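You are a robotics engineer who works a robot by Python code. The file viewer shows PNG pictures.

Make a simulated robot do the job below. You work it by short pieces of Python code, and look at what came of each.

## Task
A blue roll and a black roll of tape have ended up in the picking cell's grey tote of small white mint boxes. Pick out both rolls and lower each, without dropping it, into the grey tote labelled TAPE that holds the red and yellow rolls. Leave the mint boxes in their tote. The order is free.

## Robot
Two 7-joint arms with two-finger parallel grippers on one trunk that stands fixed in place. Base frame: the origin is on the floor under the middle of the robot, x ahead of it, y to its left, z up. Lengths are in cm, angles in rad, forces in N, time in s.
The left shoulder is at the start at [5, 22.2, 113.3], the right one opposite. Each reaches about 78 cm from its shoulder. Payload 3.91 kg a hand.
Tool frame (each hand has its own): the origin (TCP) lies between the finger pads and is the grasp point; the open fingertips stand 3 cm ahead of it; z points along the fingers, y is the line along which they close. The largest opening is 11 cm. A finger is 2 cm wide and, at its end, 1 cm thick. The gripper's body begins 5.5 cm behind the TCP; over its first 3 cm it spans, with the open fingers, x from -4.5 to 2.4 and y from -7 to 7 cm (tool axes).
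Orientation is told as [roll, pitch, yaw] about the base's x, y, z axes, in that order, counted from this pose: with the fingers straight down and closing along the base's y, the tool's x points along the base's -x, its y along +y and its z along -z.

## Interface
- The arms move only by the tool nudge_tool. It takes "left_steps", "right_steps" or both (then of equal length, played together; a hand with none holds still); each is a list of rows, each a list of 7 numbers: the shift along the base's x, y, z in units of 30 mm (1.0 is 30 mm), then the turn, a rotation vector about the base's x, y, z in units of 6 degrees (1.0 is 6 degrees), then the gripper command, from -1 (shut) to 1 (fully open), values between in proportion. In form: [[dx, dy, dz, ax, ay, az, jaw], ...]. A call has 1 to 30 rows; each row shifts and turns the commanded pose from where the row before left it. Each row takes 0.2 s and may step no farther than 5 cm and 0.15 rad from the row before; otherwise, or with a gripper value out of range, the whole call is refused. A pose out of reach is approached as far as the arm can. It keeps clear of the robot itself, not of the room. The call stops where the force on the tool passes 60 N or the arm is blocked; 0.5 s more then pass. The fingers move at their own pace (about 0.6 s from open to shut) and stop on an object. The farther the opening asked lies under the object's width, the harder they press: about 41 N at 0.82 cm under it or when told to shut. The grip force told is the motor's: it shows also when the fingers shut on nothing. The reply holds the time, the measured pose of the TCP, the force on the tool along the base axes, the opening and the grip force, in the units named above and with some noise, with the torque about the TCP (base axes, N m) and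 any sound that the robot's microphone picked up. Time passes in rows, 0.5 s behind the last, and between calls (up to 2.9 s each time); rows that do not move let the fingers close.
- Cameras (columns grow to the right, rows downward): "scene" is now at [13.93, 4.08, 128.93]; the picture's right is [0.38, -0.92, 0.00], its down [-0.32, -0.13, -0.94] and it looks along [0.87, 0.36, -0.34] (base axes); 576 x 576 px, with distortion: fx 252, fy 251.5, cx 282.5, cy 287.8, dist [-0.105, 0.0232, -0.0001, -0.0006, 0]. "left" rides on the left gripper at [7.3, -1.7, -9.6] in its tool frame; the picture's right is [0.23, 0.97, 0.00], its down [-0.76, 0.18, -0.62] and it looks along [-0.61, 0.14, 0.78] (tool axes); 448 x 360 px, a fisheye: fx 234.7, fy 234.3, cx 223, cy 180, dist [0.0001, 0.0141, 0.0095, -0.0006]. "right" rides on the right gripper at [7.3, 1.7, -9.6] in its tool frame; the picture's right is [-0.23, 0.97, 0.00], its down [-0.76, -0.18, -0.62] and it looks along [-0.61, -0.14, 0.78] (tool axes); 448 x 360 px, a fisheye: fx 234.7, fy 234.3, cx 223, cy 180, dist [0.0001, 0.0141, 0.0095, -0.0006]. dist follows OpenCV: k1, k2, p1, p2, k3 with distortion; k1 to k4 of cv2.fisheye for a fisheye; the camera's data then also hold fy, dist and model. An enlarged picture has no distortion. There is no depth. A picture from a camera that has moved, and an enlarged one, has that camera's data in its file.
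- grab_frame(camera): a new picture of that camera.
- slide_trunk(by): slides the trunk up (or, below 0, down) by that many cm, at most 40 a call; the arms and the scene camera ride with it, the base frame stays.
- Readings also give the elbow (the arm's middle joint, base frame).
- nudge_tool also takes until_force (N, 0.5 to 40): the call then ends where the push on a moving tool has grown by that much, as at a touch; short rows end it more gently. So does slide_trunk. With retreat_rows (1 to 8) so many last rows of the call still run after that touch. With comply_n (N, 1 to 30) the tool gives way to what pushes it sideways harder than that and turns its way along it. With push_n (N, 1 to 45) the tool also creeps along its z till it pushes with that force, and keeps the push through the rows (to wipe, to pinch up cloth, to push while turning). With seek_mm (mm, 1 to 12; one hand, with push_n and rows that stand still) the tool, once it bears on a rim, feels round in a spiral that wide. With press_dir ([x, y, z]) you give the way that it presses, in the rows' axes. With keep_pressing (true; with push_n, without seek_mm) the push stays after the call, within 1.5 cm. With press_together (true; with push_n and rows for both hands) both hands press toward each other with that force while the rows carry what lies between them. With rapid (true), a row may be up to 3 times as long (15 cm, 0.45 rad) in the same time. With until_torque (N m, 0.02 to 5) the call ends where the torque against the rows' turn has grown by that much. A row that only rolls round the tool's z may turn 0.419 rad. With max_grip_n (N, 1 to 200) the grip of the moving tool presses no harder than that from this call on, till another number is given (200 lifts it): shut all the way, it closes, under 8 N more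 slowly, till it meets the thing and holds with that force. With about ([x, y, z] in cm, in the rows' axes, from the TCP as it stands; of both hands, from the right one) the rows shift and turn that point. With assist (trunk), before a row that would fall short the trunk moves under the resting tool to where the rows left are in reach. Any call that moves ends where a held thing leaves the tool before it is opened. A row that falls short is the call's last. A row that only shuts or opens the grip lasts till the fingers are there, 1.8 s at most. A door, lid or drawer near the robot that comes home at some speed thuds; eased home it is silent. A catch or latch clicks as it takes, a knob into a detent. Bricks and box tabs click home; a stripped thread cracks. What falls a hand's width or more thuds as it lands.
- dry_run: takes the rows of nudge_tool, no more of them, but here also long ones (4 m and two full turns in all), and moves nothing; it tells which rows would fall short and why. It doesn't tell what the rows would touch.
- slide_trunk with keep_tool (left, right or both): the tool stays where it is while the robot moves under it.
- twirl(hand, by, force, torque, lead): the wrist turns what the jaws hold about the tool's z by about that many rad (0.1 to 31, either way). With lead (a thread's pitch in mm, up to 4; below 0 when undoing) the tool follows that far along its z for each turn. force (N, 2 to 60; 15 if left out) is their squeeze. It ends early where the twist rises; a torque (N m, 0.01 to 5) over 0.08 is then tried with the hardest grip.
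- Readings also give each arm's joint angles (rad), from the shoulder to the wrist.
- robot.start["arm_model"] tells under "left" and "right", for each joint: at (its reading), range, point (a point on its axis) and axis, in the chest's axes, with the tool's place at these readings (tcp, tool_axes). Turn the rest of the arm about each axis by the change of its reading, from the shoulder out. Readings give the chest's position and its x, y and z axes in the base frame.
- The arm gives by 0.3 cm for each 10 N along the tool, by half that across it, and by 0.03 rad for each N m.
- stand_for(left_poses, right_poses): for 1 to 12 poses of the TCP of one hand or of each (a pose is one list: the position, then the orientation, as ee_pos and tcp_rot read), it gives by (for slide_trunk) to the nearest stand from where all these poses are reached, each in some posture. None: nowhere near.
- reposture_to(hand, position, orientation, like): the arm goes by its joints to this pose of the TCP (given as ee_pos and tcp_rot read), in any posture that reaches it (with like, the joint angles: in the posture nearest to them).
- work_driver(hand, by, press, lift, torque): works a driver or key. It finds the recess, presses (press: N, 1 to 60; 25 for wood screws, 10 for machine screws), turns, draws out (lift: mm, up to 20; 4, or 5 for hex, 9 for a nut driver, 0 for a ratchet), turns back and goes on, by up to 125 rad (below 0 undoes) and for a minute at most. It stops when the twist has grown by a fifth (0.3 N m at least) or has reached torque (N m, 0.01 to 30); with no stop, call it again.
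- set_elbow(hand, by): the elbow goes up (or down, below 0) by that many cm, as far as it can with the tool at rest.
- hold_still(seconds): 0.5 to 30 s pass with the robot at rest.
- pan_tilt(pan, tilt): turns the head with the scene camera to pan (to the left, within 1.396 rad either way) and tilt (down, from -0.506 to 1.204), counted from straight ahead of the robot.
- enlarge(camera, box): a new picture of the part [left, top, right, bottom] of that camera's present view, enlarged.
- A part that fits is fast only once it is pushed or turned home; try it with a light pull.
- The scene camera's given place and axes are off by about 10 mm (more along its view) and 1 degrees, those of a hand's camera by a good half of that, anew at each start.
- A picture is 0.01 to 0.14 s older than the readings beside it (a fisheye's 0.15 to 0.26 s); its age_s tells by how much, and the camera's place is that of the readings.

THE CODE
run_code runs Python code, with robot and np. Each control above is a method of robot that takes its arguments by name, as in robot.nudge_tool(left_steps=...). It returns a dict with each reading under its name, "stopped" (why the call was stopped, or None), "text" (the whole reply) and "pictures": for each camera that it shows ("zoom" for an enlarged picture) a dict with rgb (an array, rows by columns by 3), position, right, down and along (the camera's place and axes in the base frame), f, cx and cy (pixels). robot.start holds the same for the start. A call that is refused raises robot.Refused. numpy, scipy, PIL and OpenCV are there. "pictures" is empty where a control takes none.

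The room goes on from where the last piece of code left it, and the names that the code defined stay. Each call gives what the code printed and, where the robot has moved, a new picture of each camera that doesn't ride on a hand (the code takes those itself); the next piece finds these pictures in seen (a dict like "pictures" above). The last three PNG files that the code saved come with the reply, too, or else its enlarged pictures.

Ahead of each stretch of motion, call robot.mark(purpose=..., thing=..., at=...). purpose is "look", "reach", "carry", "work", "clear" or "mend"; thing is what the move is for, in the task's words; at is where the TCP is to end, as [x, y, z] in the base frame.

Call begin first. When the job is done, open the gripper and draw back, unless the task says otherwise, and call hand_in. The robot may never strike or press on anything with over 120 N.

Request:
begin()

```text
The code runs in /workdir/runs/start0.
time: 0.0
left_ee_pos: [32.1, 37.86, 124.26]
left_tcp_rot: [0.0, 0.001, 0.002]
left_contact_force: [-0.8, 0.3, 0.4]
left_ft_torque: [0.01, 0.01, 0.03]
left_gripper_width: 11.02
left_grasp_force: 0.0
left_joint angles: [0.042, 2.26, 0.41, 1.614, 2.325, -1.894, 0.309]
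left_elbow: [6.0, 44.62, 133.09]
right_ee_pos: [27.4, 5.48, 130.39]
right_tcp_rot: [-0.001, 0.0, 0.002]
right_contact_force: [0.3, 0.0, 0.1]
right_ft_torque: [0.05, 0.01, 0.0]
right_gripper_width: 10.99
right_grasp_force: 0.1
right_joint angles: [2.416, -0.016, -1.311, 1.192, -0.791, 2.011, -1.634]
right_elbow: [24.33, -19.83, 136.04]
trunk travel left (down, up): [-37.5, 10.7]
chest position: [-0.02, 0.04, 113.33]
chest axes: [[1.0, 0.0, 0.0], [0.0, 1.0, 0.0], [0.0, 0.0, 1.0]]
head pan, tilt: [0.391, 0.351]
at 0 s; pictures: scene
```

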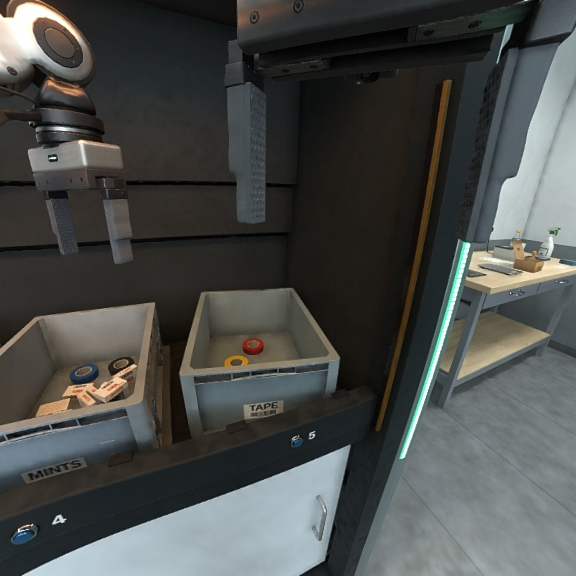

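```python
from PIL import Image
import json
print(robot.start.keys())
print(robot.start['arm_model'])
p=robot.start['pictures']['scene']
print({k:v for k,v in p.items() if k!='rgb'})
l=robot.grab_frame(camera='left'); r=robot.grab_frame(camera='right')
for n,x in (('left',l),('right',r)):
    q=x['pictures'][n]; print({k:v for k,v in q.items() if k!='rgb'})
    Image.fromarray(q['rgb']).resize((896,720),Image.LANCZOS).save(n+'.png')
z=robot.enlarge(camera='scene',box=[0,280,200,480])
q=z['pictures']['zoom'];print({k:v for k,v in q.items() if k!='rgb'}); Image.fromarray(q['rgb']).save('z.png')
```

```text
dict_keys(['stopped', 'text', 'time', 'left_ee_pos', 'left_tcp_rot', 'left_contact_force', 'left_ft_torque', 'left_gripper_width', 'left_grasp_force', 'left_joint angles', 'left_elbow', 'right_ee_pos', 'right_tcp_rot', 'right_contact_force', 'right_ft_torque', 'right_gripper_width', 'right_grasp_force', 'right_joint angles', 'right_elbow', 'trunk travel left (down, up)', 'chest position', 'chest axes', 'head pan, tilt', 'pictures', 'arm_model'])
{'left': {'at': [0.04119, 2.2595, 0.41015, 1.6146, 2.32513, -1.89281, 0.30823], 'range': [[-1.15192, 2.96706], [-0.40143, 2.56563], [-2.56563, 2.56563], [0.03491, 2.51327], [-2.86234, 2.86234], [-2.00713, 2.00713], [-3.00197, 3.00197]], 'point': [[5.0, 15.78, 0.0], [5.0, 22.22, 0.0], [4.77, 29.12, 5.67], [6.03, 44.69, 19.59], [14.39, 43.57, 23.81], [32.09, 37.95, 30.02], [32.09, 37.95, 24.52]], 'axis': [[0.0, -1.0, 0.0], [0.9992, 0.0, 0.0412], [0.0262, -0.772, -0.6351], [0.4275, 0.5829, -0.691], [-0.9039, 0.2869, -0.3172], [-0.3025, -0.9532, -0.0002], [-0.0008, 0.0, 1.0]], 'slides': [False, False, False, False, False, False, False], 'tcp': [32.1, 37.95, 11.02], 'tool_axes': [[-1.0, -0.0009, -0.0008], [-0.0009, 1.0, 0.0], [0.0008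, 0.0, -1.0]]}, 'right': {'at': [2.41623, -0.01536, -1.30987, 1.19223, -0.79151, 2.0101, -1.6345], 'range': [[-1.15192, 2.96706], [-0.40143, 2.56563], [-2.56563, 2.56563], [0.03491, 2.51327], [-2.86234, 2.86234], [-2.00713, 2.00713], [-3.00197, 3.00197]], 'point': [[5.0, -15.78, 0.0], [5.0, -22.22, 0.0], [10.92, -22.09, 6.68], [24.34, -19.84, 22.59], [26.24, -12.2, 27.78], [27.35, 5.5, 36.1], [27.35, 5.49, 30.6]], 'axis': [[0.0, -1.0, 0.0], [0.7483, 0.0, -0.6634], [0.6633, 0.0153, 0.7482], [-0.7203, -0.2579, 0.6439], [0.0567, 0.9033, 0.4252], [-0.998, 0.0626, 0.0001], [-0.0001, -0.0001, -1.0]], 'slides': [False, False, False, False, False, False, False], 'tcp': [27.35, 5.49, 17.1], 'tool_axes': [[-1.0, -0.001, 0.0001], [-0.001, 1.0, -0.0001], [-0.0001, -0.0001, -1.0]]}}
{'position': array([ 13.93,   4.08, 128.93]), 'right': array([ 0.3805, -0.9248,  0.    ]), 'down': array([-0.3171, -0.1305, -0.9394]), 'along': array([ 0.8687,  0.3574, -0.3429]), 'f': 252.0, 'cx': 282.5, 'cy': 287.8, 'fy': 251.5, 'dist': array([-1.05e-01,  2.32e-02, -1.00e-04, -6.00e-04,  0.00e+00]), 'model': 'radial', 'age_s': 0.031}
{'position': array([ 24.76,  36.18, 133.94]), 'right': array([-0.2279,  0.9737, -0.0011]), 'down': array([0.7606, 0.1787, 0.6242]), 'along': array([ 0.608 ,  0.1415, -0.7813]), 'f': 234.7, 'cx': 223.0, 'cy': 180.0, 'fy': 234.3, 'dist': array([ 0.0001,  0.0141,  0.0095, -0.0006]), 'model': 'fisheye', 'age_s': 0.19}
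{'position': array([ 19.93,   7.12, 140.09]), 'right': array([0.2268, 0.974 , 0.    ]), 'down': array([ 0.7616, -0.1774,  0.6233]), 'along': array([ 0.607 , -0.1414, -0.7821]), 'f': 234.7, 'cx': 223.0, 'cy': 180.0, 'fy': 234.3, 'dist': array([ 0.0001,  0.0141,  0.0095, -0.0006]), 'model': 'fisheye', 'age_s': 0.177}
{'position': array([ 13.93,   4.08, 128.93]), 'right': array([ 0.3805, -0.9248,  0.    ]), 'down': array([-0.3171, -0.1305, -0.9394]), 'along': array([ 0.8687,  0.3574, -0.3429]), 'f': 614.2, 'cx': 779.1, 'cy': 32.5, 'age_s': 0.031}
at 0 s; pictures: left.png, right.png, z.png
```

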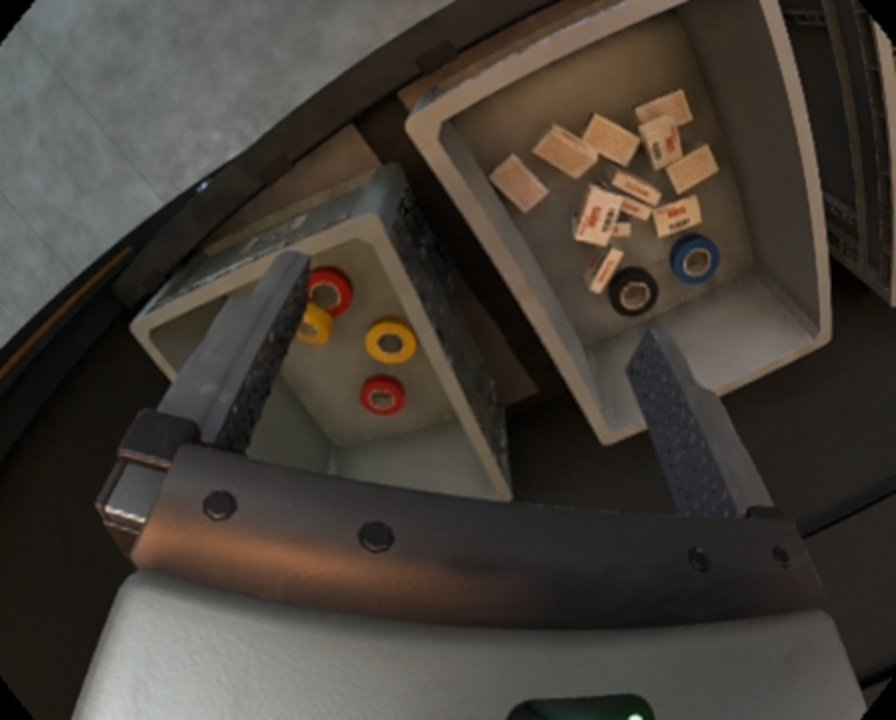

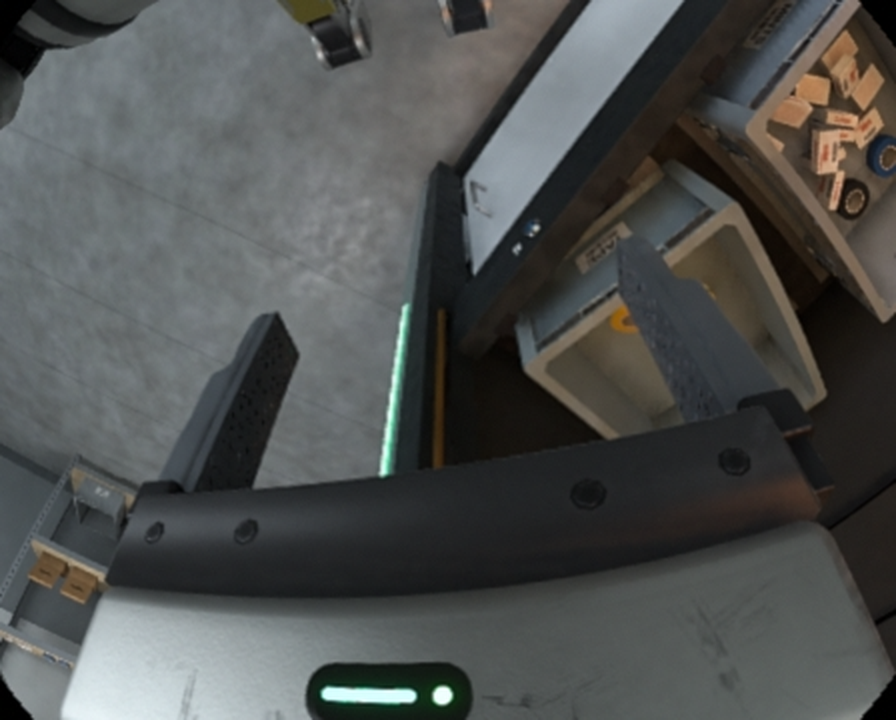

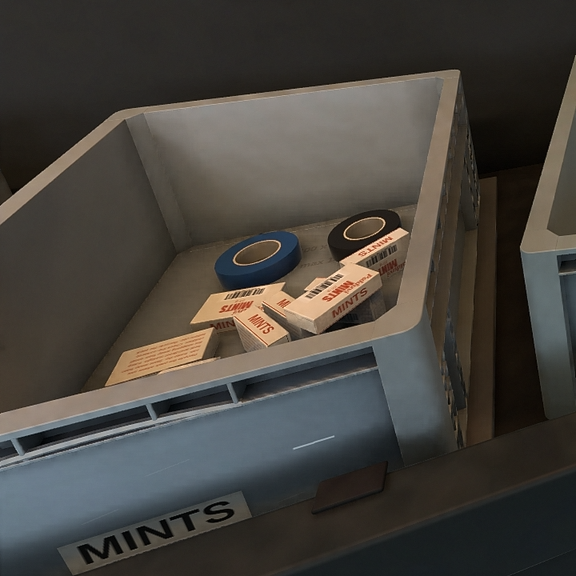

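```python
import cv2
def ray(p,u,v):
    f=p['f'];fy=p.get('fy',f)
    K=np.array([[f,0,p['cx']],[0,fy,p['cy']],[0,0,1.]])
    pt=np.array([[[u,v]]],float)
    m=p.get('model')
    if m=='fisheye': x,y=cv2.fisheye.undistortPoints(pt,K,np.array(p['dist'],float))[0,0]
    elif m=='radial': x,y=cv2.undistortPointsIter(pt,K,np.array(p['dist'],float),None,None,(3,100,1e-9))[0,0]
    else: x,y=(u-p['cx'])/f,(v-p['cy'])/fy
    d=x*np.array(p['right'])+y*np.array(p['down'])+np.array(p['along'])
    return np.array(p['position'],float),d/np.linalg.norm(d)
def proj(p,X):
    X=np.atleast_2d(np.array(X,float))-p['position']
    c=np.stack([X@p['right'],X@p['down'],X@p['along']],1)
    f=p['f'];fy=p.get('fy',f)
    K=np.array([[f,0,p['cx']],[0,fy,p['cy']],[0,0,1.]])
    m=p.get('model')
    if m=='fisheye': return cv2.fisheye.projectPoints(c[None],np.zeros(3),np.zeros(3),K,np.array(p['dist'],float))[0][0]
    if m=='radial': return cv2.projectPoints(c,np.zeros(3),np.zeros(3),K,np.array(p['dist'],float))[0][:,0]
    return np.stack([f*c[:,0]/c[:,2]+p['cx'],fy*c[:,1]/c[:,2]+p['cy']],1)
def tri(*obs):
    A=np.zeros((3,3));b=np.zeros(3);rs=[]
    for p,u,v in obs:
        o,d=ray(p,u,v);M=np.eye(3)-np.outer(d,d);A+=M;b+=M@o;rs.append((o,M))
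    X=np.linalg.solve(A,b)
    return X.round(2),[round(float(np.linalg.norm(M@(X-o))),2) for o,M in rs]
def onz(p,u,v,z):
    o,d=ray(p,u,v);return o+d*(z-o[2])/d[2]
def zoom(cam,box,name):
    q=robot.enlarge(camera=cam,box=box)['pictures']['zoom'];Image.fromarray(q['rgb']).save(name+'.png');return q
S0=robot.start['pictures']['scene'];L0=l['pictures']['left'];R0=r['pictures']['right'];ZS1=z['pictures']['zoom']
ZL1=zoom('left',[195,0,425,230],'zl1')
ZL2=zoom('left',[55,60,275,280],'zl2')
ZS2=zoom('scene',[165,260,355,450],'zs2')
print(ZL1['rgb'].shape)
```

```text
(448, 448, 3)
at 0 s; pictures: zl1.png, zl2.png, zs2.png
```

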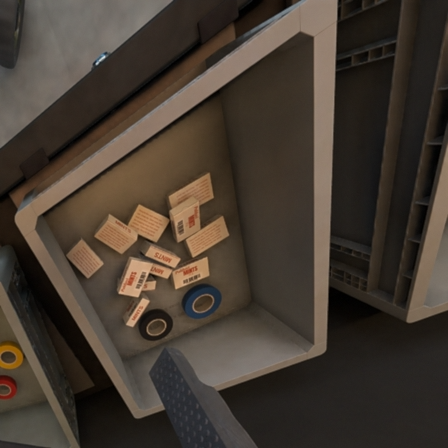

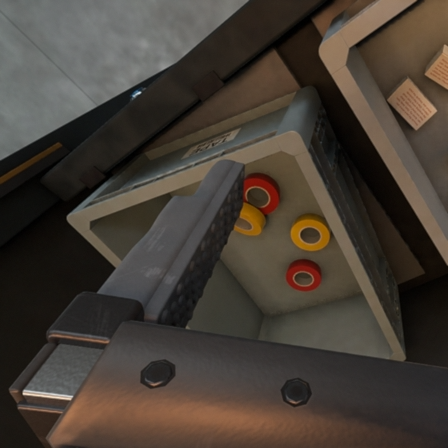

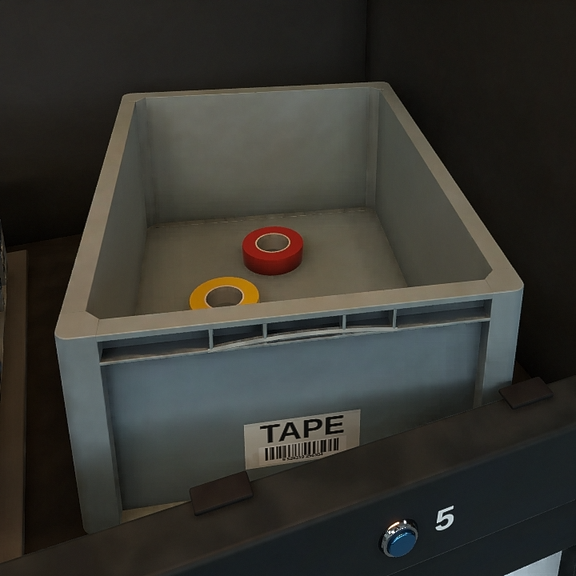

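```python
print('blue',tri((ZS1,257,252),(ZL1,203,302)))
print('black',tri((ZS1,364,228),(ZL1,156,326)))
print('blue',tri((ZS1,257,252),(ZL1,203,302),(R0,444,78)))
print('black',tri((ZS1,364,228),(ZL1,156,326),(R0,426.5,99.5)))
print('red',tri((ZS2,272.5,241.5),(ZL2,303.5,278)))
print('yellow',tri((ZS2,224,296),(ZL2,310.5,235)))
print('mint near-right',tri((ZS1,421,328),(ZL1,15,218)))
print('mint far-right',tri((ZS1,460,70),(ZL1,137,418)))
print('mint far-left',tri((ZS1,120,110),(ZL1,326,351)))
print('tape near-left',tri((ZS2,55,337),(ZL2,297,131)))
print('tape near-right',tri((ZS2,523,286),(ZL2,66,217)))
print('tape far-left',tri((ZS2,124,94),(ZL2,405,360)))
print('tape near-right',tri((ZS2,523,286),(ZL2,66,217),(R0,262,184)))
print('tape near-left',tri((ZS2,55,337),(ZL2,297,131),(R0,368,101)))
print('tape far-left',tri((ZS2,124,94),(ZL2,405,360),(R0,413,198)))
ZL3=zoom('left',[280,95,370,185],'zl3')
ZS3=zoom('scene',[60,335,150,425],'zs3')
ZR3=zoom('right',[368,40,448,120],'zr3')
```

```text
blue (array([39.23, 69.44, 88.57]), [0.41, 0.41])
black (array([45.91, 63.88, 88.15]), [0.43, 0.43])
blue (array([39.07, 69.22, 88.  ]), [0.79, 0.64, 1.16])
black (array([45.81, 63.66, 87.51]), [0.87, 0.64, 1.24])
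red (array([70.97, 37.55, 86.59]), [0.43, 0.43])
yellow (array([60.99, 37.26, 86.67]), [0.43, 0.43])
mint near-right (array([31.54, 34.59, 99.91]), [0.42, 0.42])
mint far-right (array([ 59.29,  62.6 , 100.53]), [0.55, 0.55])
mint far-left (array([ 37.53,  80.4 , 102.61]), [0.44, 0.44])
tape near-left (array([ 38.71,  33.73, 100.25]), [0.38, 0.38])
tape near-right (array([54.84,  9.26, 99.73]), [0.31, 0.31])
tape far-left (array([ 71.48,  55.44, 100.58]), [0.37, 0.37])
tape near-right (array([55.08,  8.78, 99.32]), [0.64, 0.35, 0.72])
tape near-left (array([38.68, 33.46, 99.73]), [0.74, 0.41, 0.83])
tape far-left (array([ 71.48,  55.28, 100.26]), [0.63, 0.36, 0.7])
at 0 s; pictures: zl3.png, zs3.png, zr3.png
```

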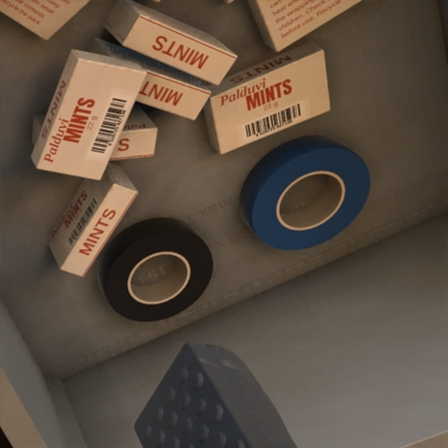

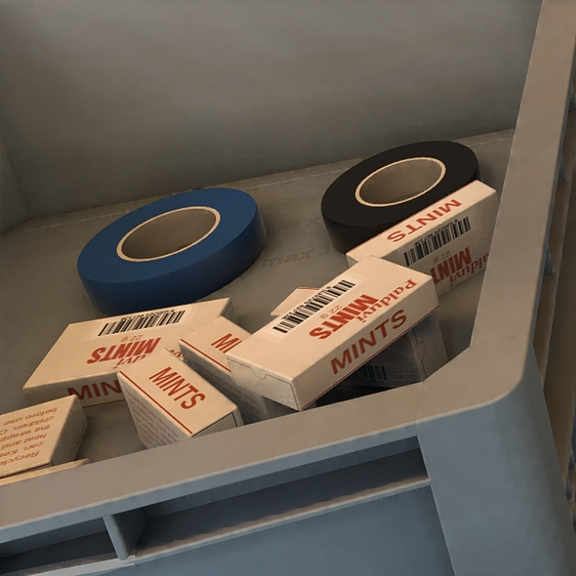

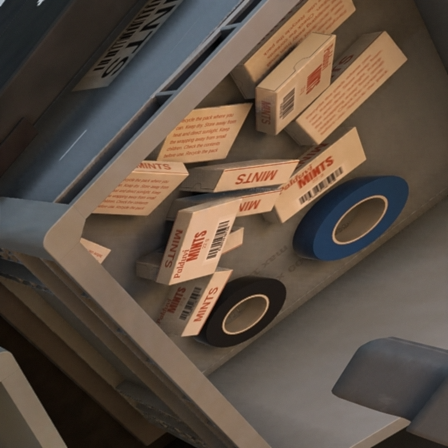

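```python
ZS4=zoom('scene',[0,90,190,280],'zs4')
ZS5=zoom('scene',[170,0,410,240],'zs5')
Image.fromarray(np.clip((S0['rgb']/255.)**0.55*255,0,255).astype(np.uint8)).resize((1152,1152),Image.LANCZOS).save('s0.png')
```

```text
at 0 s; pictures: zs4.png, zs5.png, s0.png
```

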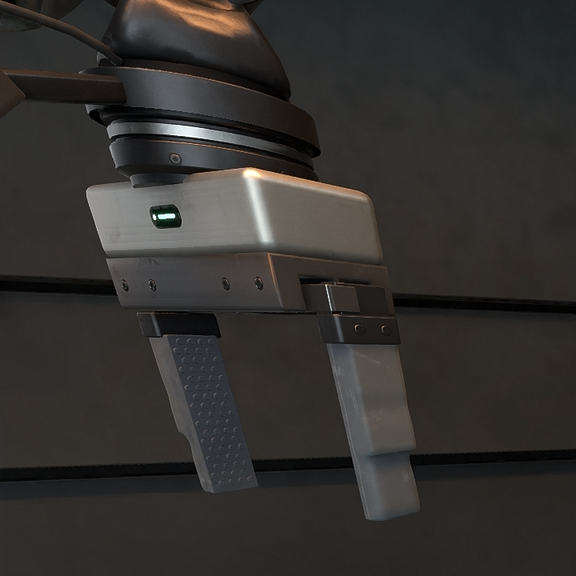

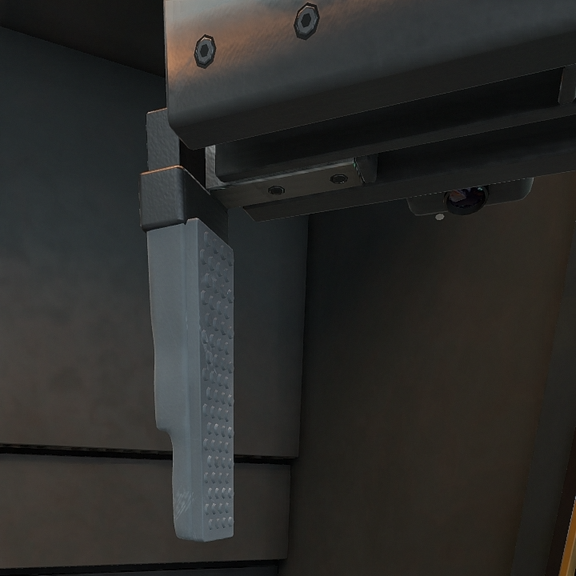

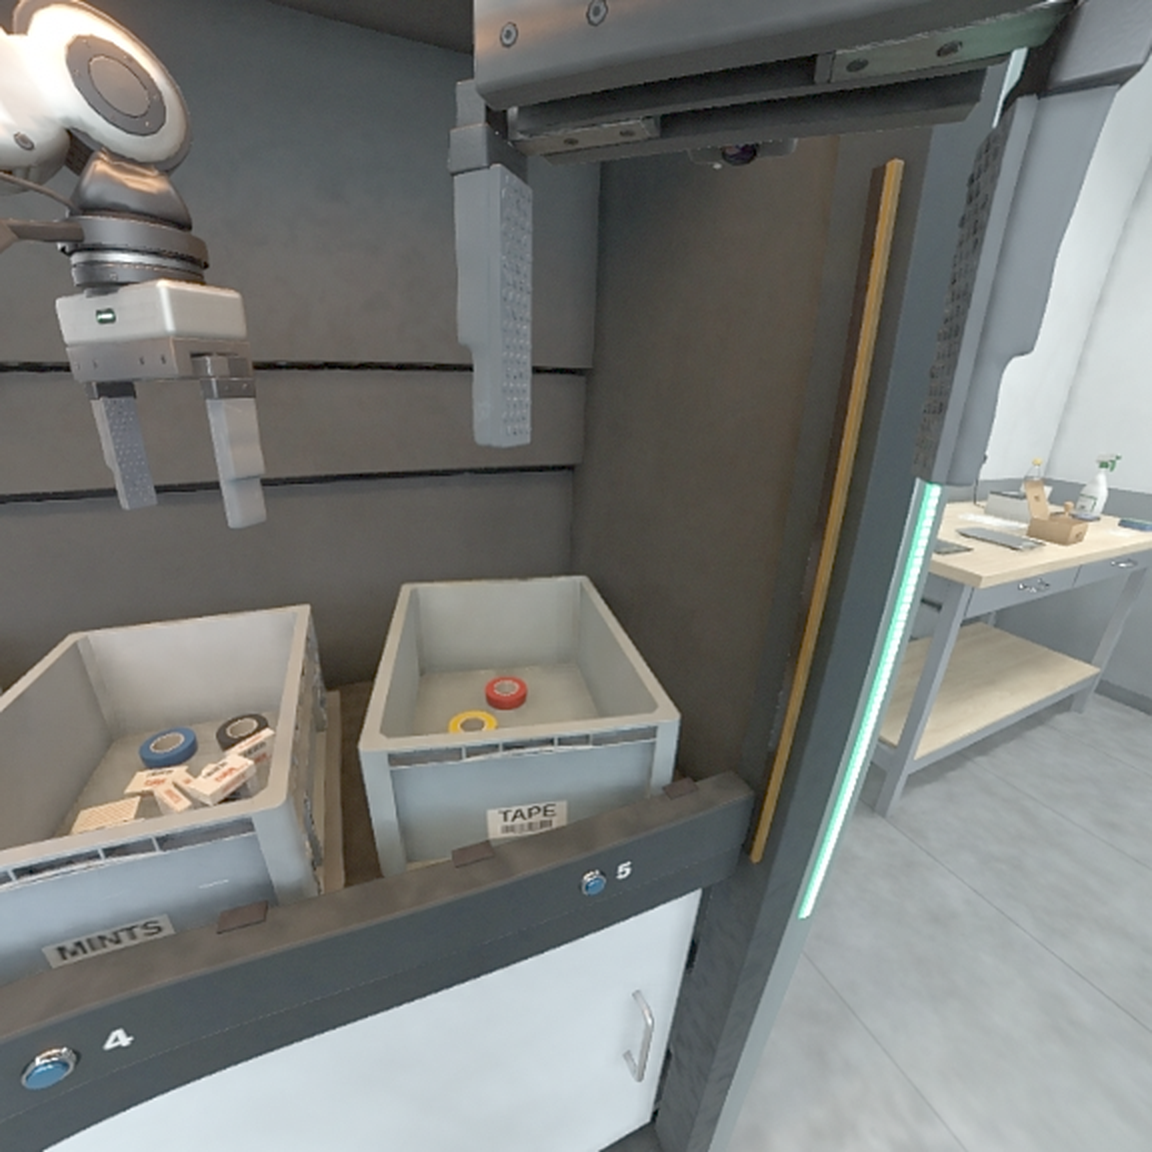

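```python
from scipy.optimize import least_squares
from scipy.spatial.transform import Rotation as Rot
def corr(p,x):
    # x: offset in camera axes (3 cm, 3 rad)
    A=np.stack([p['right'],p['down'],p['along']],1)
    U,_,Vt=np.linalg.svd(A);A=U@Vt
    q=dict(p);q['position']=p['position']+A@x[:3];B=A@Rot.from_rotvec(x[3:]).as_matrix()
    q['right'],q['down'],q['along']=B.T;return q
obs={'blue':[('S',ZS3,169,233),('L',ZL3,311,201),('R',ZR3,360,220)],
'black':[('S',ZS3,401,182),('L',ZL3,159.5,278),('R',ZR3,246,314)],
'red':[('S',ZS2,272.5,241.5),('L',ZL2,303.5,278)],
'yellow':[('S',ZS2,224,296),('L',ZL2,310.5,235)],
'mnr':[('S',ZS1,421,328),('L',ZL1,15,218),('R',ZR3,43,240)],
'mfr':[('S',ZS1,460,70),('L',ZL1,137,418)],
'mfl':[('S',ZS1,120,110),('L',ZL1,326,351)],
'tnl':[('S',ZS2,55,337),('L',ZL2,297,131),('R',R0,368,101)],
'tnr':[('S',ZS2,523,286),('L',ZL2,66,217),('R',R0,262,184)],
'tfl':[('S',ZS2,124,94),('L',ZL2,405,360),('R',R0,413,198)],
'sb1':[('S',ZS3,497,191),('L',ZL3,83,277),('R',ZR3,198,335)],
'sb2':[('S',ZS3,477,181),('L',ZL3,83,277)],
'top1':[('S',ZS3,293,379),('L',ZL3,72,50),('R',ZR3,190,208)],
'top2':[('S',ZS3,431,276),('L',ZL3,43,171),('R',ZR3,176,286)],
'top3':[('S',ZS3,226,353),('L',ZL3,146,69),('R',ZR3,238,203)],
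}
obs['sb1']=[('S',ZS3,497,191),('L',ZL3,61,269),('R',ZR3,182,335)]
obs['sb2']=[('S',ZS3,477,181),('L',ZL3,83,277),('R',ZR3,198,335)]
names=list(obs)
X0=np.array([tri(*[o[1:] for o in obs[n]])[0] for n in names])
ci={'S':0,'L':1,'R':2}
def res(v):
    c=v[:18].reshape(3,6);X=dict(zip(names,v[18:].reshape(-1,3)));r=[]
    for n in names:
        for k,p,u,w in obs[n]:
            s=2.0 if n[0] in 'mt' and n[:3]!='top' else 1.2
            r+=list((proj(corr(p,c[ci[k]]),X[n])[0]-[u,w])/s)
    r+=list(c[0]/[.6,.6,1.0,.01,.01,.01])+list(c[1]/[.35,.35,.55,.006,.006,.006])+list(c[2]/[.35,.35,.55,.006,.006,.006])
    r+=[(X['tnl'][2]-X['tnr'][2])/.15,(X['tnl'][2]-X['tfl'][2])/.15]
    return np.array(r)
s=least_squares(res,np.r_[np.zeros(18),X0.ravel()],loss='soft_l1')
C=s.x[:18].reshape(3,6);print(C.round(3));P=dict(zip(names,s.x[18:].reshape(-1,3)))
for n in names: print(n,P[n].round(2),[ (proj(corr(p,C[ci[k]]),P[n])[0]-[u,w]).round(1) for k,p,u,w in obs[n]])
def topview(p,c,half,z,name,px=900):
    g=np.linspace(-half,half,px)
    XX,YY=np.meshgrid(c[0]-g,c[1]-g,indexing='ij')
    uv=proj(p,np.stack([XX.ravel(),YY.ravel(),np.full(XX.size,z)],1)).reshape(px,px,2).astype(np.float32)
    im=cv2.remap(np.clip((p['rgb']/255.)**0.65*255,0,255).astype(np.uint8),uv[...,0],uv[...,1],cv2.INTER_CUBIC)
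    k=(px-1)/(2*half);f=lambda x,y:(int(round((c[1]-y+half)*k)),int(round((c[0]-x+half)*k)))
    for x in range(int(c[0]-half)//5*5,int(c[0]+half)+5,5):
        for y in range(int(c[1]-half)//5*5,int(c[1]+half)+5,5):
            cv2.drawMarker(im,f(x,y),(0,255,0),0,8);cv2.putText(im,f'{x},{y}',f(x+.1,y-.1),0,.35,(0,255,0))
    Image.fromarray(im).save(name+'.png');return im,f
topview(corr(ZL1,C[1]),[35,58],28,88,'t1');topview(corr(ZL2,C[1]),[62,33],26,85.5,'t2');topview(corr(ZL3,C[1]),[41,65],12,P['blue'][2],'t3');
```

```text
[[-0.074  0.633 -0.917 -0.001  0.003 -0.013]
 [-0.088 -0.091  0.078 -0.001 -0.002 -0.005]
 [ 0.17   0.276 -0.184  0.003  0.001  0.005]]
blue [39.87 71.5  85.64] [array([ 0.1, -0.1]), array([ 0.2, -0.3]), array([-0.1,  0.2])]
black [46.83 65.52 85.41] [array([-0.1, -0.1]), array([ 0.1, -0.1]), array([-0.3,  0.2])]
red [71.95 37.55 85.17] [array([-0.2,  0.3]), array([-0.3,  0.5])]
yellow [61.73 37.23 85.18] [array([-0.1,  0.2]), array([-0.2,  0.4])]
mnr [31.33 34.5  98.78] [array([-1.6, -0.3]), array([ 0.4, -0.6]), array([-1. ,  1.4])]
mfr [60.01 63.45 99.1 ] [array([-0.3,  0.3]), array([-0.4,  0.7])]
mfl [38.2  83.83 99.92] [array([-0.8,  0.2]), array([-1.1,  1.3])]
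tnl [38.76 33.67 99.05] [array([0.7, 0.1]), array([ 0.8, -0.5]), array([ 0.7, -0.2])]
tnr [55.28  8.66 98.98] [array([-0.1, -0.6]), array([-1. , -0.4]), array([ 1.3, -0.2])]
tfl [72.72 56.33 99.08] [array([0.9, 0.7]), array([ 1.3, -0. ]), array([ 0.2, -0.4])]
sb1 [46.9  58.43 87.02] [array([-0.2, -0.1]), array([ 0.2, -0.4]), array([-0.3,  1. ])]
sb2 [47.11 60.01 86.98] [array([ 0.6, -0.4]), array([ 0.6, -0.4]), array([-0.2, -0.8])]
top1 [34.42 52.65 89.3 ] [array([-0.5,  0.7]), array([-0.9,  0.4]), array([1.7, 2.9])]
top2 [40.86 54.29 88.36] [array([-0. , -0.6]), array([ 0.6, -0.2]), array([-3.8, -0.7])]
top3 [34.51 56.84 88.87] [array([0.7, 0.4]), array([-0.5,  0.5]), array([ 4.1, -5. ])]
at 0 s; pictures: t1.png, t2.png, t3.png
```

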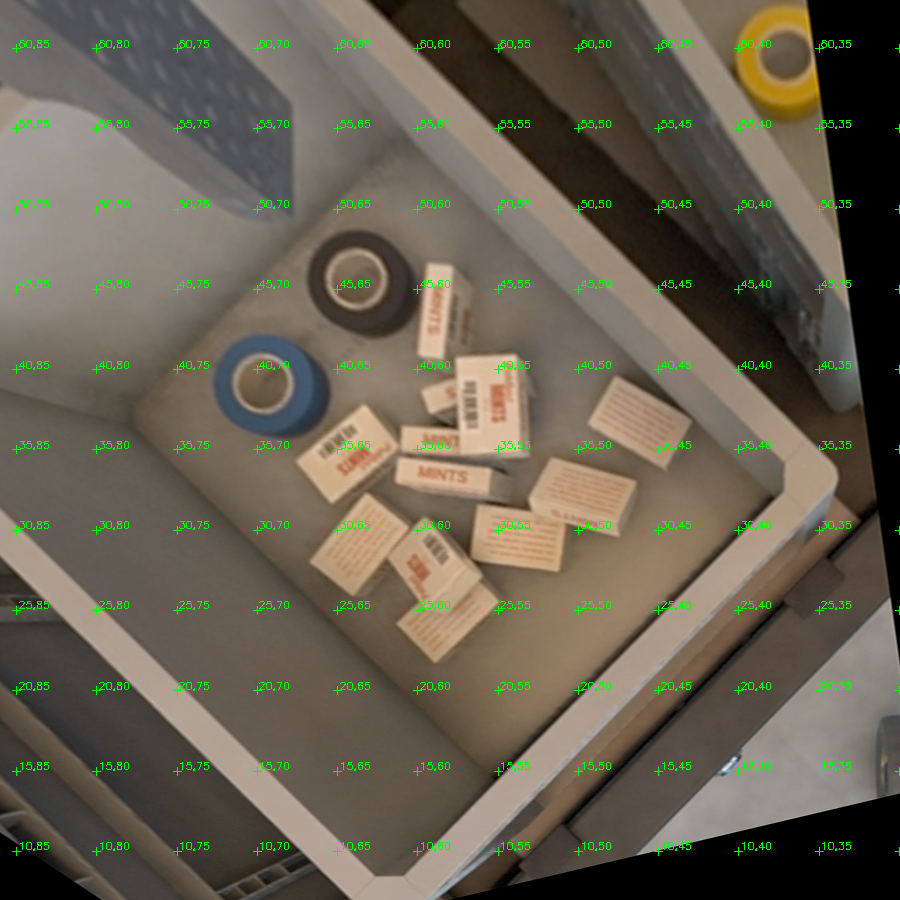

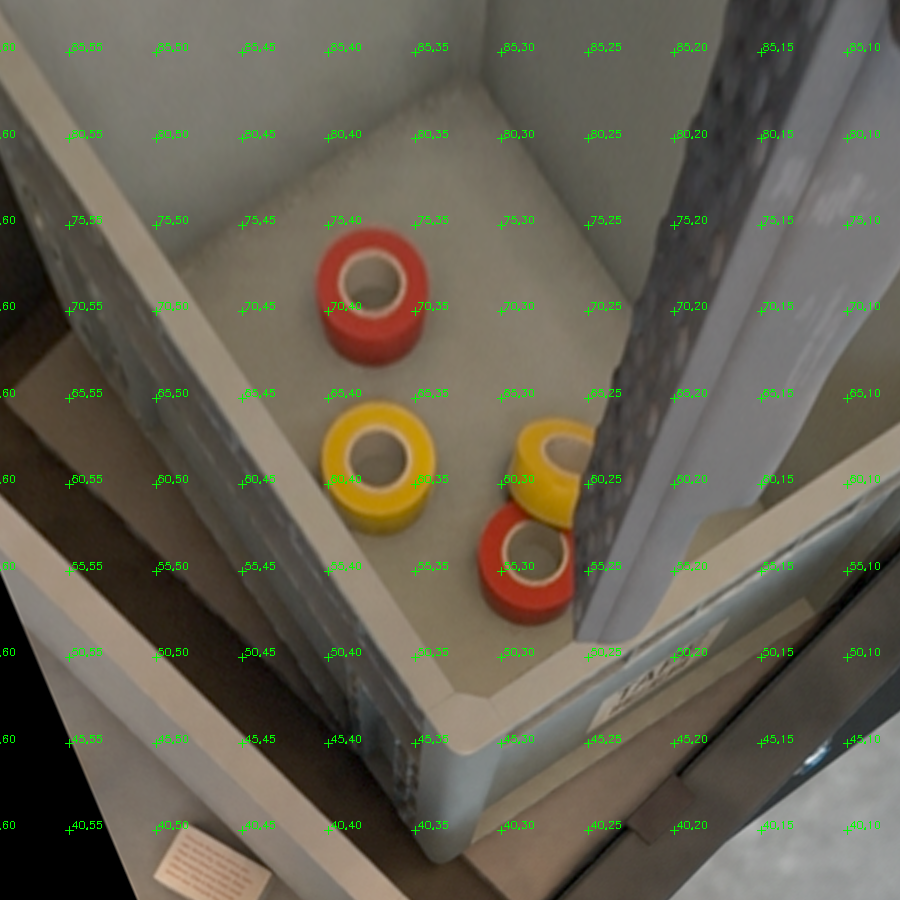

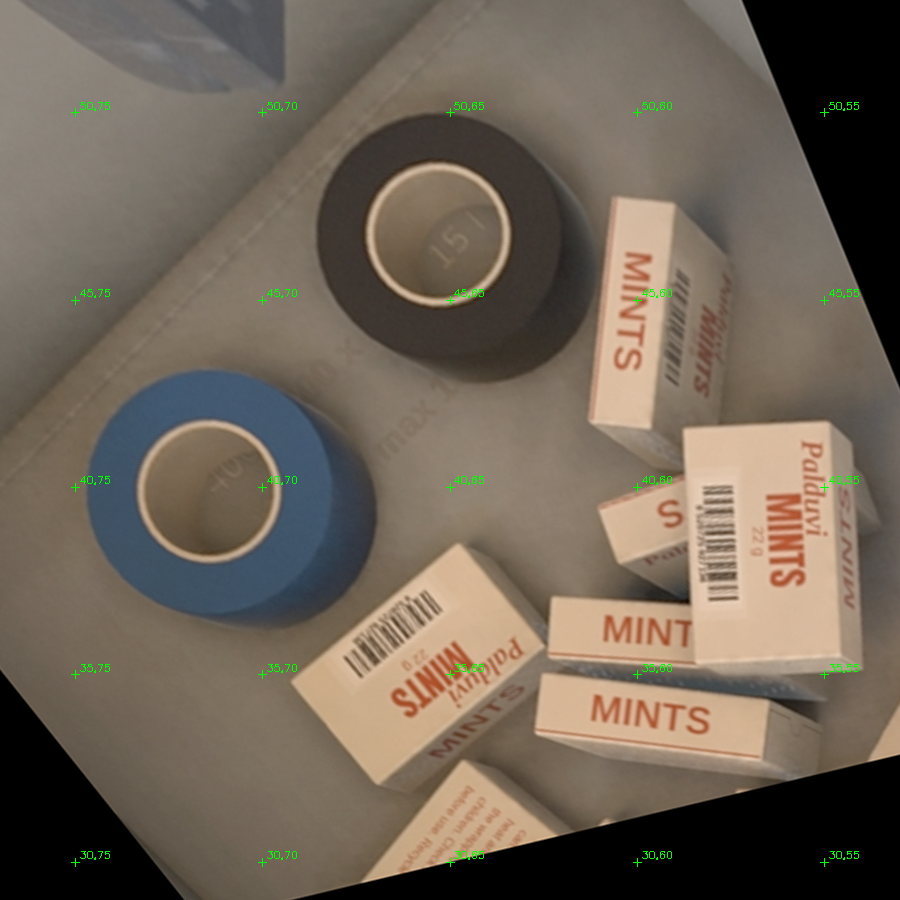

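```python
robot.mark(purpose='look',thing='tote of mint boxes and TAPE tote',at=[32.1,37.86,124.26])
h=robot.pan_tilt(pan=0.85,tilt=0.5);print(h['text'])
S1=robot.grab_frame(camera='scene')['pictures']['scene']
Image.fromarray(np.clip((S1['rgb']/255.)**0.6*255,0,255).astype(np.uint8)).resize((1152,1152),Image.LANCZOS).save('s1.png')
print({n:proj(corr(S1,C[0]),P[n])[0].round(1) for n in names})
```

```text
time: 1.1
left_ee_pos: [32.1, 37.86, 124.26]
left_tcp_rot: [0.0, 0.001, 0.002]
left_contact_force: [0.3, 0.5, -0.6]
left_ft_torque: [-0.02, 0.01, 0.02]
left_gripper_width: 11.02
left_grasp_force: 0.1
left_joint angles: [0.042, 2.26, 0.41, 1.614, 2.325, -1.894, 0.309]
left_elbow: [6.0, 44.62, 133.09]
right_ee_pos: [27.4, 5.49, 130.38]
right_tcp_rot: [-0.001, 0.0, 0.002]
right_contact_force: [0.0, 0.1, 0.6]
right_ft_torque: [0.02, 0.0, 0.0]
right_gripper_width: 10.99
right_grasp_force: 0.0
right_joint angles: [2.416, -0.016, -1.311, 1.192, -0.791, 2.011, -1.634]
right_elbow: [24.33, -19.83, 136.04]
trunk travel left (down, up): [-37.5, 10.7]
chest position: [-0.02, 0.04, 113.33]
chest axes: [[1.0, 0.0, 0.0], [0.0, 1.0, 0.0], [0.0, 0.0, 1.0]]
head pan, tilt: [0.59, 0.415]
cut short: leg 1
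{'blue': array([147.3, 335.2]), 'black': array([179.4, 332.1]), 'red': array([302.1, 325.3]), 'yellow': array([285.2, 341.4]), 'mnr': array([200.6, 368.2]), 'mfr': array([212.5, 278.1]), 'mfl': array([110.6, 283.1]), 'tnl': array([234.7, 346.8]), 'tnr': array([393.6, 348.4]), 'tfl': array([256.2, 271.3]), 'sb1': array([193.8, 335.5]), 'sb2': array([190.9, 333.4]), 'top1': array([165.3, 360.4]), 'top2': array([184.4, 347.5]), 'top3': array([156.1, 354.8])}
at 1 s; pictures: scene, s1.png
```

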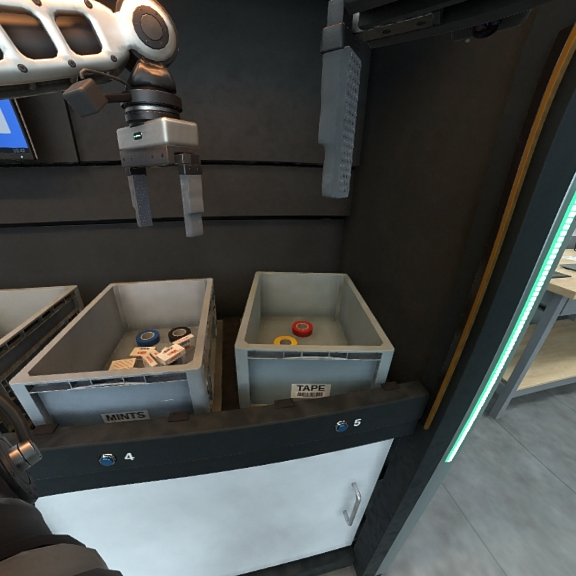

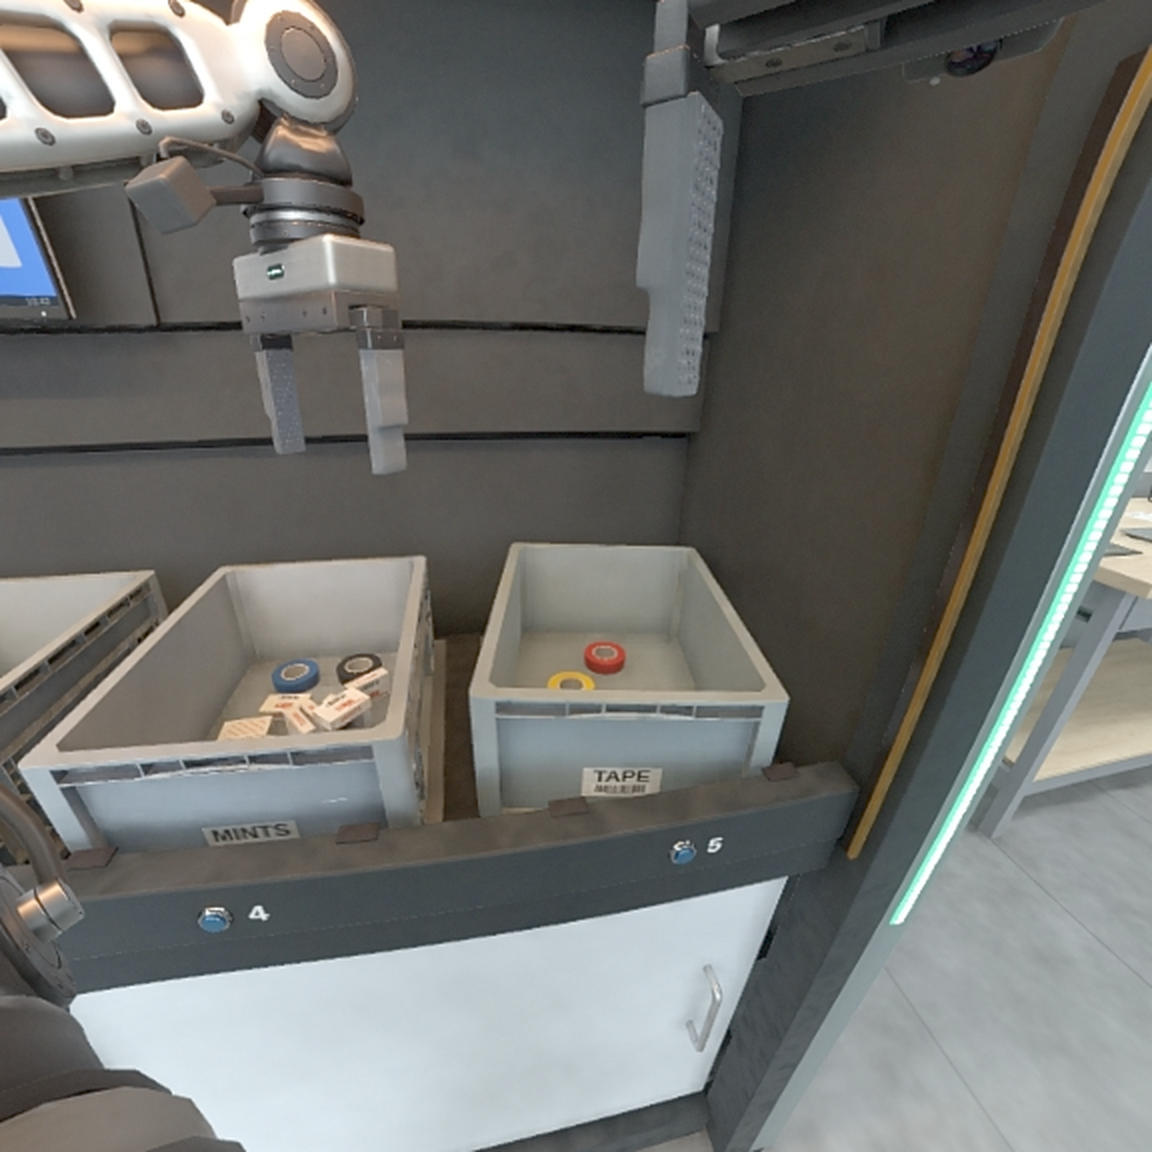

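```python
from scipy.spatial.transform import Slerp
from scipy.interpolate import CubicSpline
D=np.diag([-1.,1,-1])
def ori(yaw,lean,roll=0): return Rot.from_euler('xyz',[roll,-lean,yaw],degrees=True)
def jaw(w): return float(np.clip(w/5.5-1,-1,1))
st=h
def cur(): return np.array(st['left_ee_pos'],float),Rot.from_euler('xyz',st['left_tcp_rot'])
def rows_direct(poses,j=0.5):
    p,R=cur();out=[]
    for q,Q in poses:
        out.append([*((np.array(q)-p)/3),*((Q*R.inv()).as_rotvec()/np.radians(6)),j]);p,R=np.array(q,float),Q
    return [[float(a) for a in r] for r in out]
for lean in (15,20,25):
    seq=[([44,62,103],ori(48,lean)),([45.8,64.2,87],ori(48,lean)),([44,62,108],ori(48,lean)),([64,30,108],ori(10,lean)),([67,30,87],ori(10,lean))]
    d=robot.dry_run(left_steps=rows_direct(seq));print(lean,d['text'])
print(d.keys())
```

```text
15 left hand would fall short: row 4, 5 (row 4: joint 1, 2 at its end (1 is at the shoulder); short by 3.5 cm and 0.07 rad; another posture of the arm reaches the last pose; with assist the robot looks for a place from which the rows are in reach)
20 left hand would fall short: row 4, 5 (row 4: joint 1, 2 at its end (1 is at the shoulder); short by 1.2 cm and 0.017 rad; another posture of the arm reaches the last pose; with assist the robot looks for a place from which the rows are in reach)
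25 left hand would fall short: row 5 (row 5: joint 1, 2 at its end (1 is at the shoulder); short by 15.9 cm and 0.0 rad; another posture of the arm reaches the last pose; with assist the robot looks for a place from which the rows are in reach)
dict_keys(['stopped', 'text', 'left hand would fall short', 'pictures'])
at 1 s; pictures: scene
```

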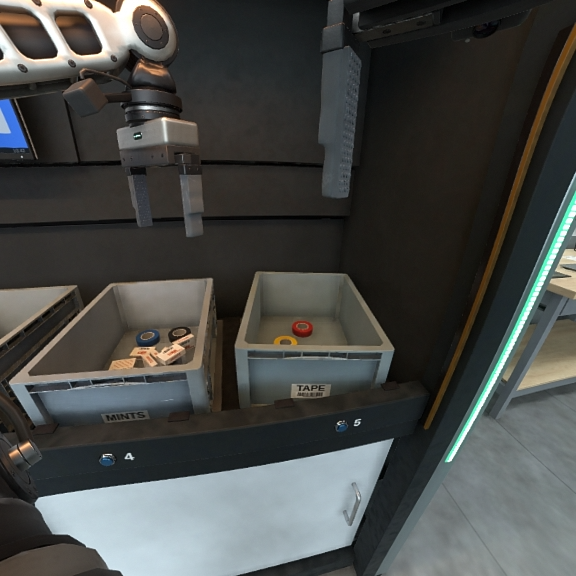

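```python
M=robot.start['arm_model']['left'];AT=np.array(M['at']);RG=np.array(M['range']);PT=np.array(M['point']);AX=np.array(M['axis']);AX/=np.linalg.norm(AX,axis=1)[:,None]
def fk(q,cz=113.33):
    R=np.eye(3);t=np.array([0,0,cz]);pts=[]
    for i in range(7):
        pts.append(R@PT[i]+t)
        Ri=cv2.Rodrigues(AX[i]*(q[i]-AT[i]))[0]
        t=t+R@(PT[i]-Ri@PT[i]);R=R@Ri
    return R@np.array(M['tcp'])+t,R@np.array(M['tool_axes']).T@D,np.array(pts)
def swivel(pts):
    s,e,w=pts[1],pts[3],pts[5];a=(w-s)/np.linalg.norm(w-s);up=np.array([0,0,1.])-a*a[2];up/=np.linalg.norm(up);lf=np.cross(up,a)
    return np.degrees(np.arctan2((e-s)@lf,(e-s)@up))
def ik(p,R,q0,sw=None,cz=113.33):
    Rm=R.as_matrix()
    def f(q):
        a,B,pts=fk(q,cz);r=[*(a-p),*(cv2.Rodrigues(B@Rm.T)[0].ravel()*30)]
        r+=[(swivel(pts)-sw)*.02] if sw is not None else list((q-q0)*.02)
        return r
    s=least_squares(f,np.clip(q0,RG[:,0]+.03,RG[:,1]-.03),bounds=(RG[:,0]+.02,RG[:,1]-.02));return s.x,np.linalg.norm(s.fun[:6])
q0=np.array(st['left_joint angles']);print(fk(q0)[0],swivel(fk(q0)[2]))
np.set_printoptions(suppress=True,linewidth=160)
rng=np.random.default_rng(0)
for nm,p,R in (('hover',[43,61,106],ori(48,22)),('grasp',[45.6,64,87],ori(48,22)),('tapeH',[64,30,107],ori(12,22)),('tape',[66.5,30,87],ori(12,22))):
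    for sw in (30,50,70,90):
        seenq=[]
        for qs in (q0,np.array([1.8,.9,1.6,.8,1.,1.,0]),np.array([1.8,.9,-1.6,.8,-1.,1.,0]),np.array([1.8,.9,-1.6,.8,2.,-1.,0]),np.array([1.8,.9,1.6,.8,2.3,-1.,0])):
            q,e=ik(np.array(p,float),R,qs,sw)
            if e<.2 and not any(np.abs(q-x).max()<.1 for x in seenq):
                seenq.append(q);pts=fk(q)[2];print(nm,sw,q.round(2),'elbow',pts[3].round(1),'sw',swivel(pts).round())
```

```text
[ 32.07544742  37.96534526 124.38744333] 73.1808590456091
hover 30 [-0.34  2.39 -0.35  1.35  2.39 -0.84  0.5 ] elbow [ 13.9  43.1 132.7] sw 30.0
hover 30 [2.51 0.37 2.34 1.35 0.32 0.74 2.98] elbow [ 22.3  34.2 134.5] sw -13.0
hover 30 [ 2.65  1.34 -2.55  1.34 -1.65  1.42 -2.4 ] elbow [ 10.2  50.9 119.5] sw 87.0
hover 30 [ 2.65  1.34 -2.55  1.34  1.49 -1.42  0.74] elbow [ 10.2  50.9 119.5] sw 87.0
hover 50 [-0.27  2.18 -0.13  1.35  2.02 -1.02  0.66] elbow [ 11.3  46.7 129.1] sw 50.0
hover 50 [2.51 0.37 2.34 1.35 0.32 0.74 2.98] elbow [ 22.3  34.2 134.5] sw -13.0
hover 50 [ 2.65  1.34 -2.55  1.34 -1.65  1.42 -2.4 ] elbow [ 10.1  51.  119.4] sw 87.0
hover 50 [ 2.65  1.34 -2.55  1.34  1.49 -1.42  0.74] elbow [ 10.1  51.  119.4] sw 87.0
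hover 70 [-0.27  1.97  0.15  1.35  1.72 -1.23  0.74] elbow [ 10.   49.5 124.2] sw 70.0
hover 70 [2.51 0.37 2.34 1.35 0.32 0.73 2.98] elbow [ 22.2  34.3 134.5] sw -13.0
hover 70 [ 2.65  1.35 -2.55  1.34 -1.66  1.42 -2.4 ] elbow [ 10.1  51.  119.4] sw 87.0
hover 70 [ 2.65  1.34 -2.55  1.34  1.49 -1.42  0.74] elbow [ 10.1  51.  119.4] sw 87.0
hover 90 [-0.57  1.77  0.71  1.35  1.45 -1.45  0.74] elbow [ 10.2  51.1 118.6] sw 90.0
hover 90 [2.51 0.37 2.34 1.35 0.31 0.73 2.98] elbow [ 22.2  34.3 134.5] sw -13.0
hover 90 [ 2.57  1.37 -2.43  1.35 -1.69  1.45 -2.4 ] elbow [ 10.2  51.1 118.6] sw 90.0
hover 90 [ 2.57  1.37 -2.43  1.35  1.45 -1.45  0.74] elbow [ 10.2  51.1 118.6] sw 90.0
grasp 30 [ 1.98  1.22 -2.55  1.11  1.71 -0.81  0.72] elbow [ 16.1  49.8 116.3] sw 57.0
grasp 30 [1.98 0.56 2.55 1.11 0.61 0.51 2.82] elbow [ 28.2  39.1 121.6] sw -20.0
grasp 30 [ 1.98  1.22 -2.55  1.11 -1.43  0.81 -2.42] elbow [ 16.   49.8 116.3] sw 57.0
grasp 50 [ 1.98  1.22 -2.55  1.11  1.71 -0.82  0.72] elbow [ 16.   49.8 116.3] sw 57.0
grasp 50 [1.98 0.56 2.55 1.11 0.61 0.51 2.82] elbow [ 28.1  39.1 121.7] sw -20.0
grasp 50 [ 1.98  1.22 -2.55  1.11 -1.43  0.81 -2.42] elbow [ 16.   49.8 116.3] sw 57.0
grasp 70 [ 1.69  1.3  -2.07  1.11  1.51 -0.94  0.73] elbow [ 14.7  50.4 113.5] sw 70.0
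grasp 70 [1.98 0.56 2.55 1.11 0.61 0.5  2.82] elbow [ 28.1  39.1 121.7] sw -20.0
grasp 70 [ 1.69  1.3  -2.07  1.11 -1.63  0.94 -2.41] elbow [ 14.6  50.4 113.5] sw 70.0
grasp 90 [ 0.99  1.3  -1.1   1.11  1.24 -1.12  0.69] elbow [ 13.5  50.5 108.9] sw 90.0
grasp 90 [1.99 0.56 2.55 1.12 0.61 0.5  2.82] elbow [ 28.1  39.1 121.7] sw -20.0
grasp 90 [ 0.99  1.3  -1.1   1.11 -1.9   1.12 -2.46] elbow [ 13.5  50.5 108.9] sw 90.0
tapeH 30 [ 2.18 -0.16  2.55  0.97  0.66  0.99  2.93] elbow [ 30.2  18.7 128.8] sw -33.0
tapeH 30 [ 2.18  0.41 -2.55  0.97  2.25 -1.06  0.47] elbow [ 28.7  33.1 127.8] sw 42.0
tapeH 50 [ 2.18 -0.16  2.55  0.97  0.66  0.99  2.93] elbow [ 30.2  18.7 128.8] sw -33.0
tapeH 50 [ 2.13  0.46 -2.4   0.97  2.1  -1.12  0.52] elbow [ 28.8  34.3 126.6] sw 50.0
tapeH 70 [ 2.18 -0.16  2.55  0.97  0.66  0.99  2.93] elbow [ 30.2  18.7 128.8] sw -33.0
tapeH 70 [ 1.98  0.56 -2.01  0.97  1.77 -1.27  0.58] elbow [ 29.3  36.5 123.1] sw 70.0
tapeH 90 [ 2.18 -0.15  2.55  0.97  0.66  0.99  2.93] elbow [ 30.2  18.7 128.8] sw -33.0
tapeH 90 [ 1.8   0.6  -1.6   0.97  1.46 -1.44  0.59] elbow [ 30.1  37.3 119.1] sw 90.0
tape 30 [ 1.73 -0.11  2.55  0.79  0.79  0.72  2.92] elbow [ 34.6  20.2 116.5] sw -35.0
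tape 30 [ 1.73  0.35 -2.55  0.79  2.21 -0.75  0.48] elbow [ 33.3  31.2 116.3] sw 37.0
tape 50 [ 1.73 -0.11  2.55  0.79  0.79  0.72  2.92] elbow [ 34.6  20.2 116.5] sw -35.0
tape 50 [ 1.67  0.41 -2.32  0.79  1.96 -0.83  0.54] elbow [ 32.9  32.7 114.9] sw 50.0
tape 70 [ 1.73 -0.11  2.55  0.79  0.79  0.72  2.92] elbow [ 34.6  20.2 116.5] sw -35.0
tape 70 [ 1.55  0.48 -1.94  0.79  1.62 -0.96  0.58] elbow [ 32.3  34.3 112.1] sw 70.0
tape 90 [ 1.73 -0.11  2.55  0.79  0.79  0.72  2.92] elbow [ 34.6  20.2 116.5] sw -35.0
tape 90 [ 1.4   0.5  -1.55  0.79  1.3  -1.09  0.56] elbow [ 31.7  34.8 108.9] sw 90.0
at 1 s; pictures: none, as the robot has not moved
```

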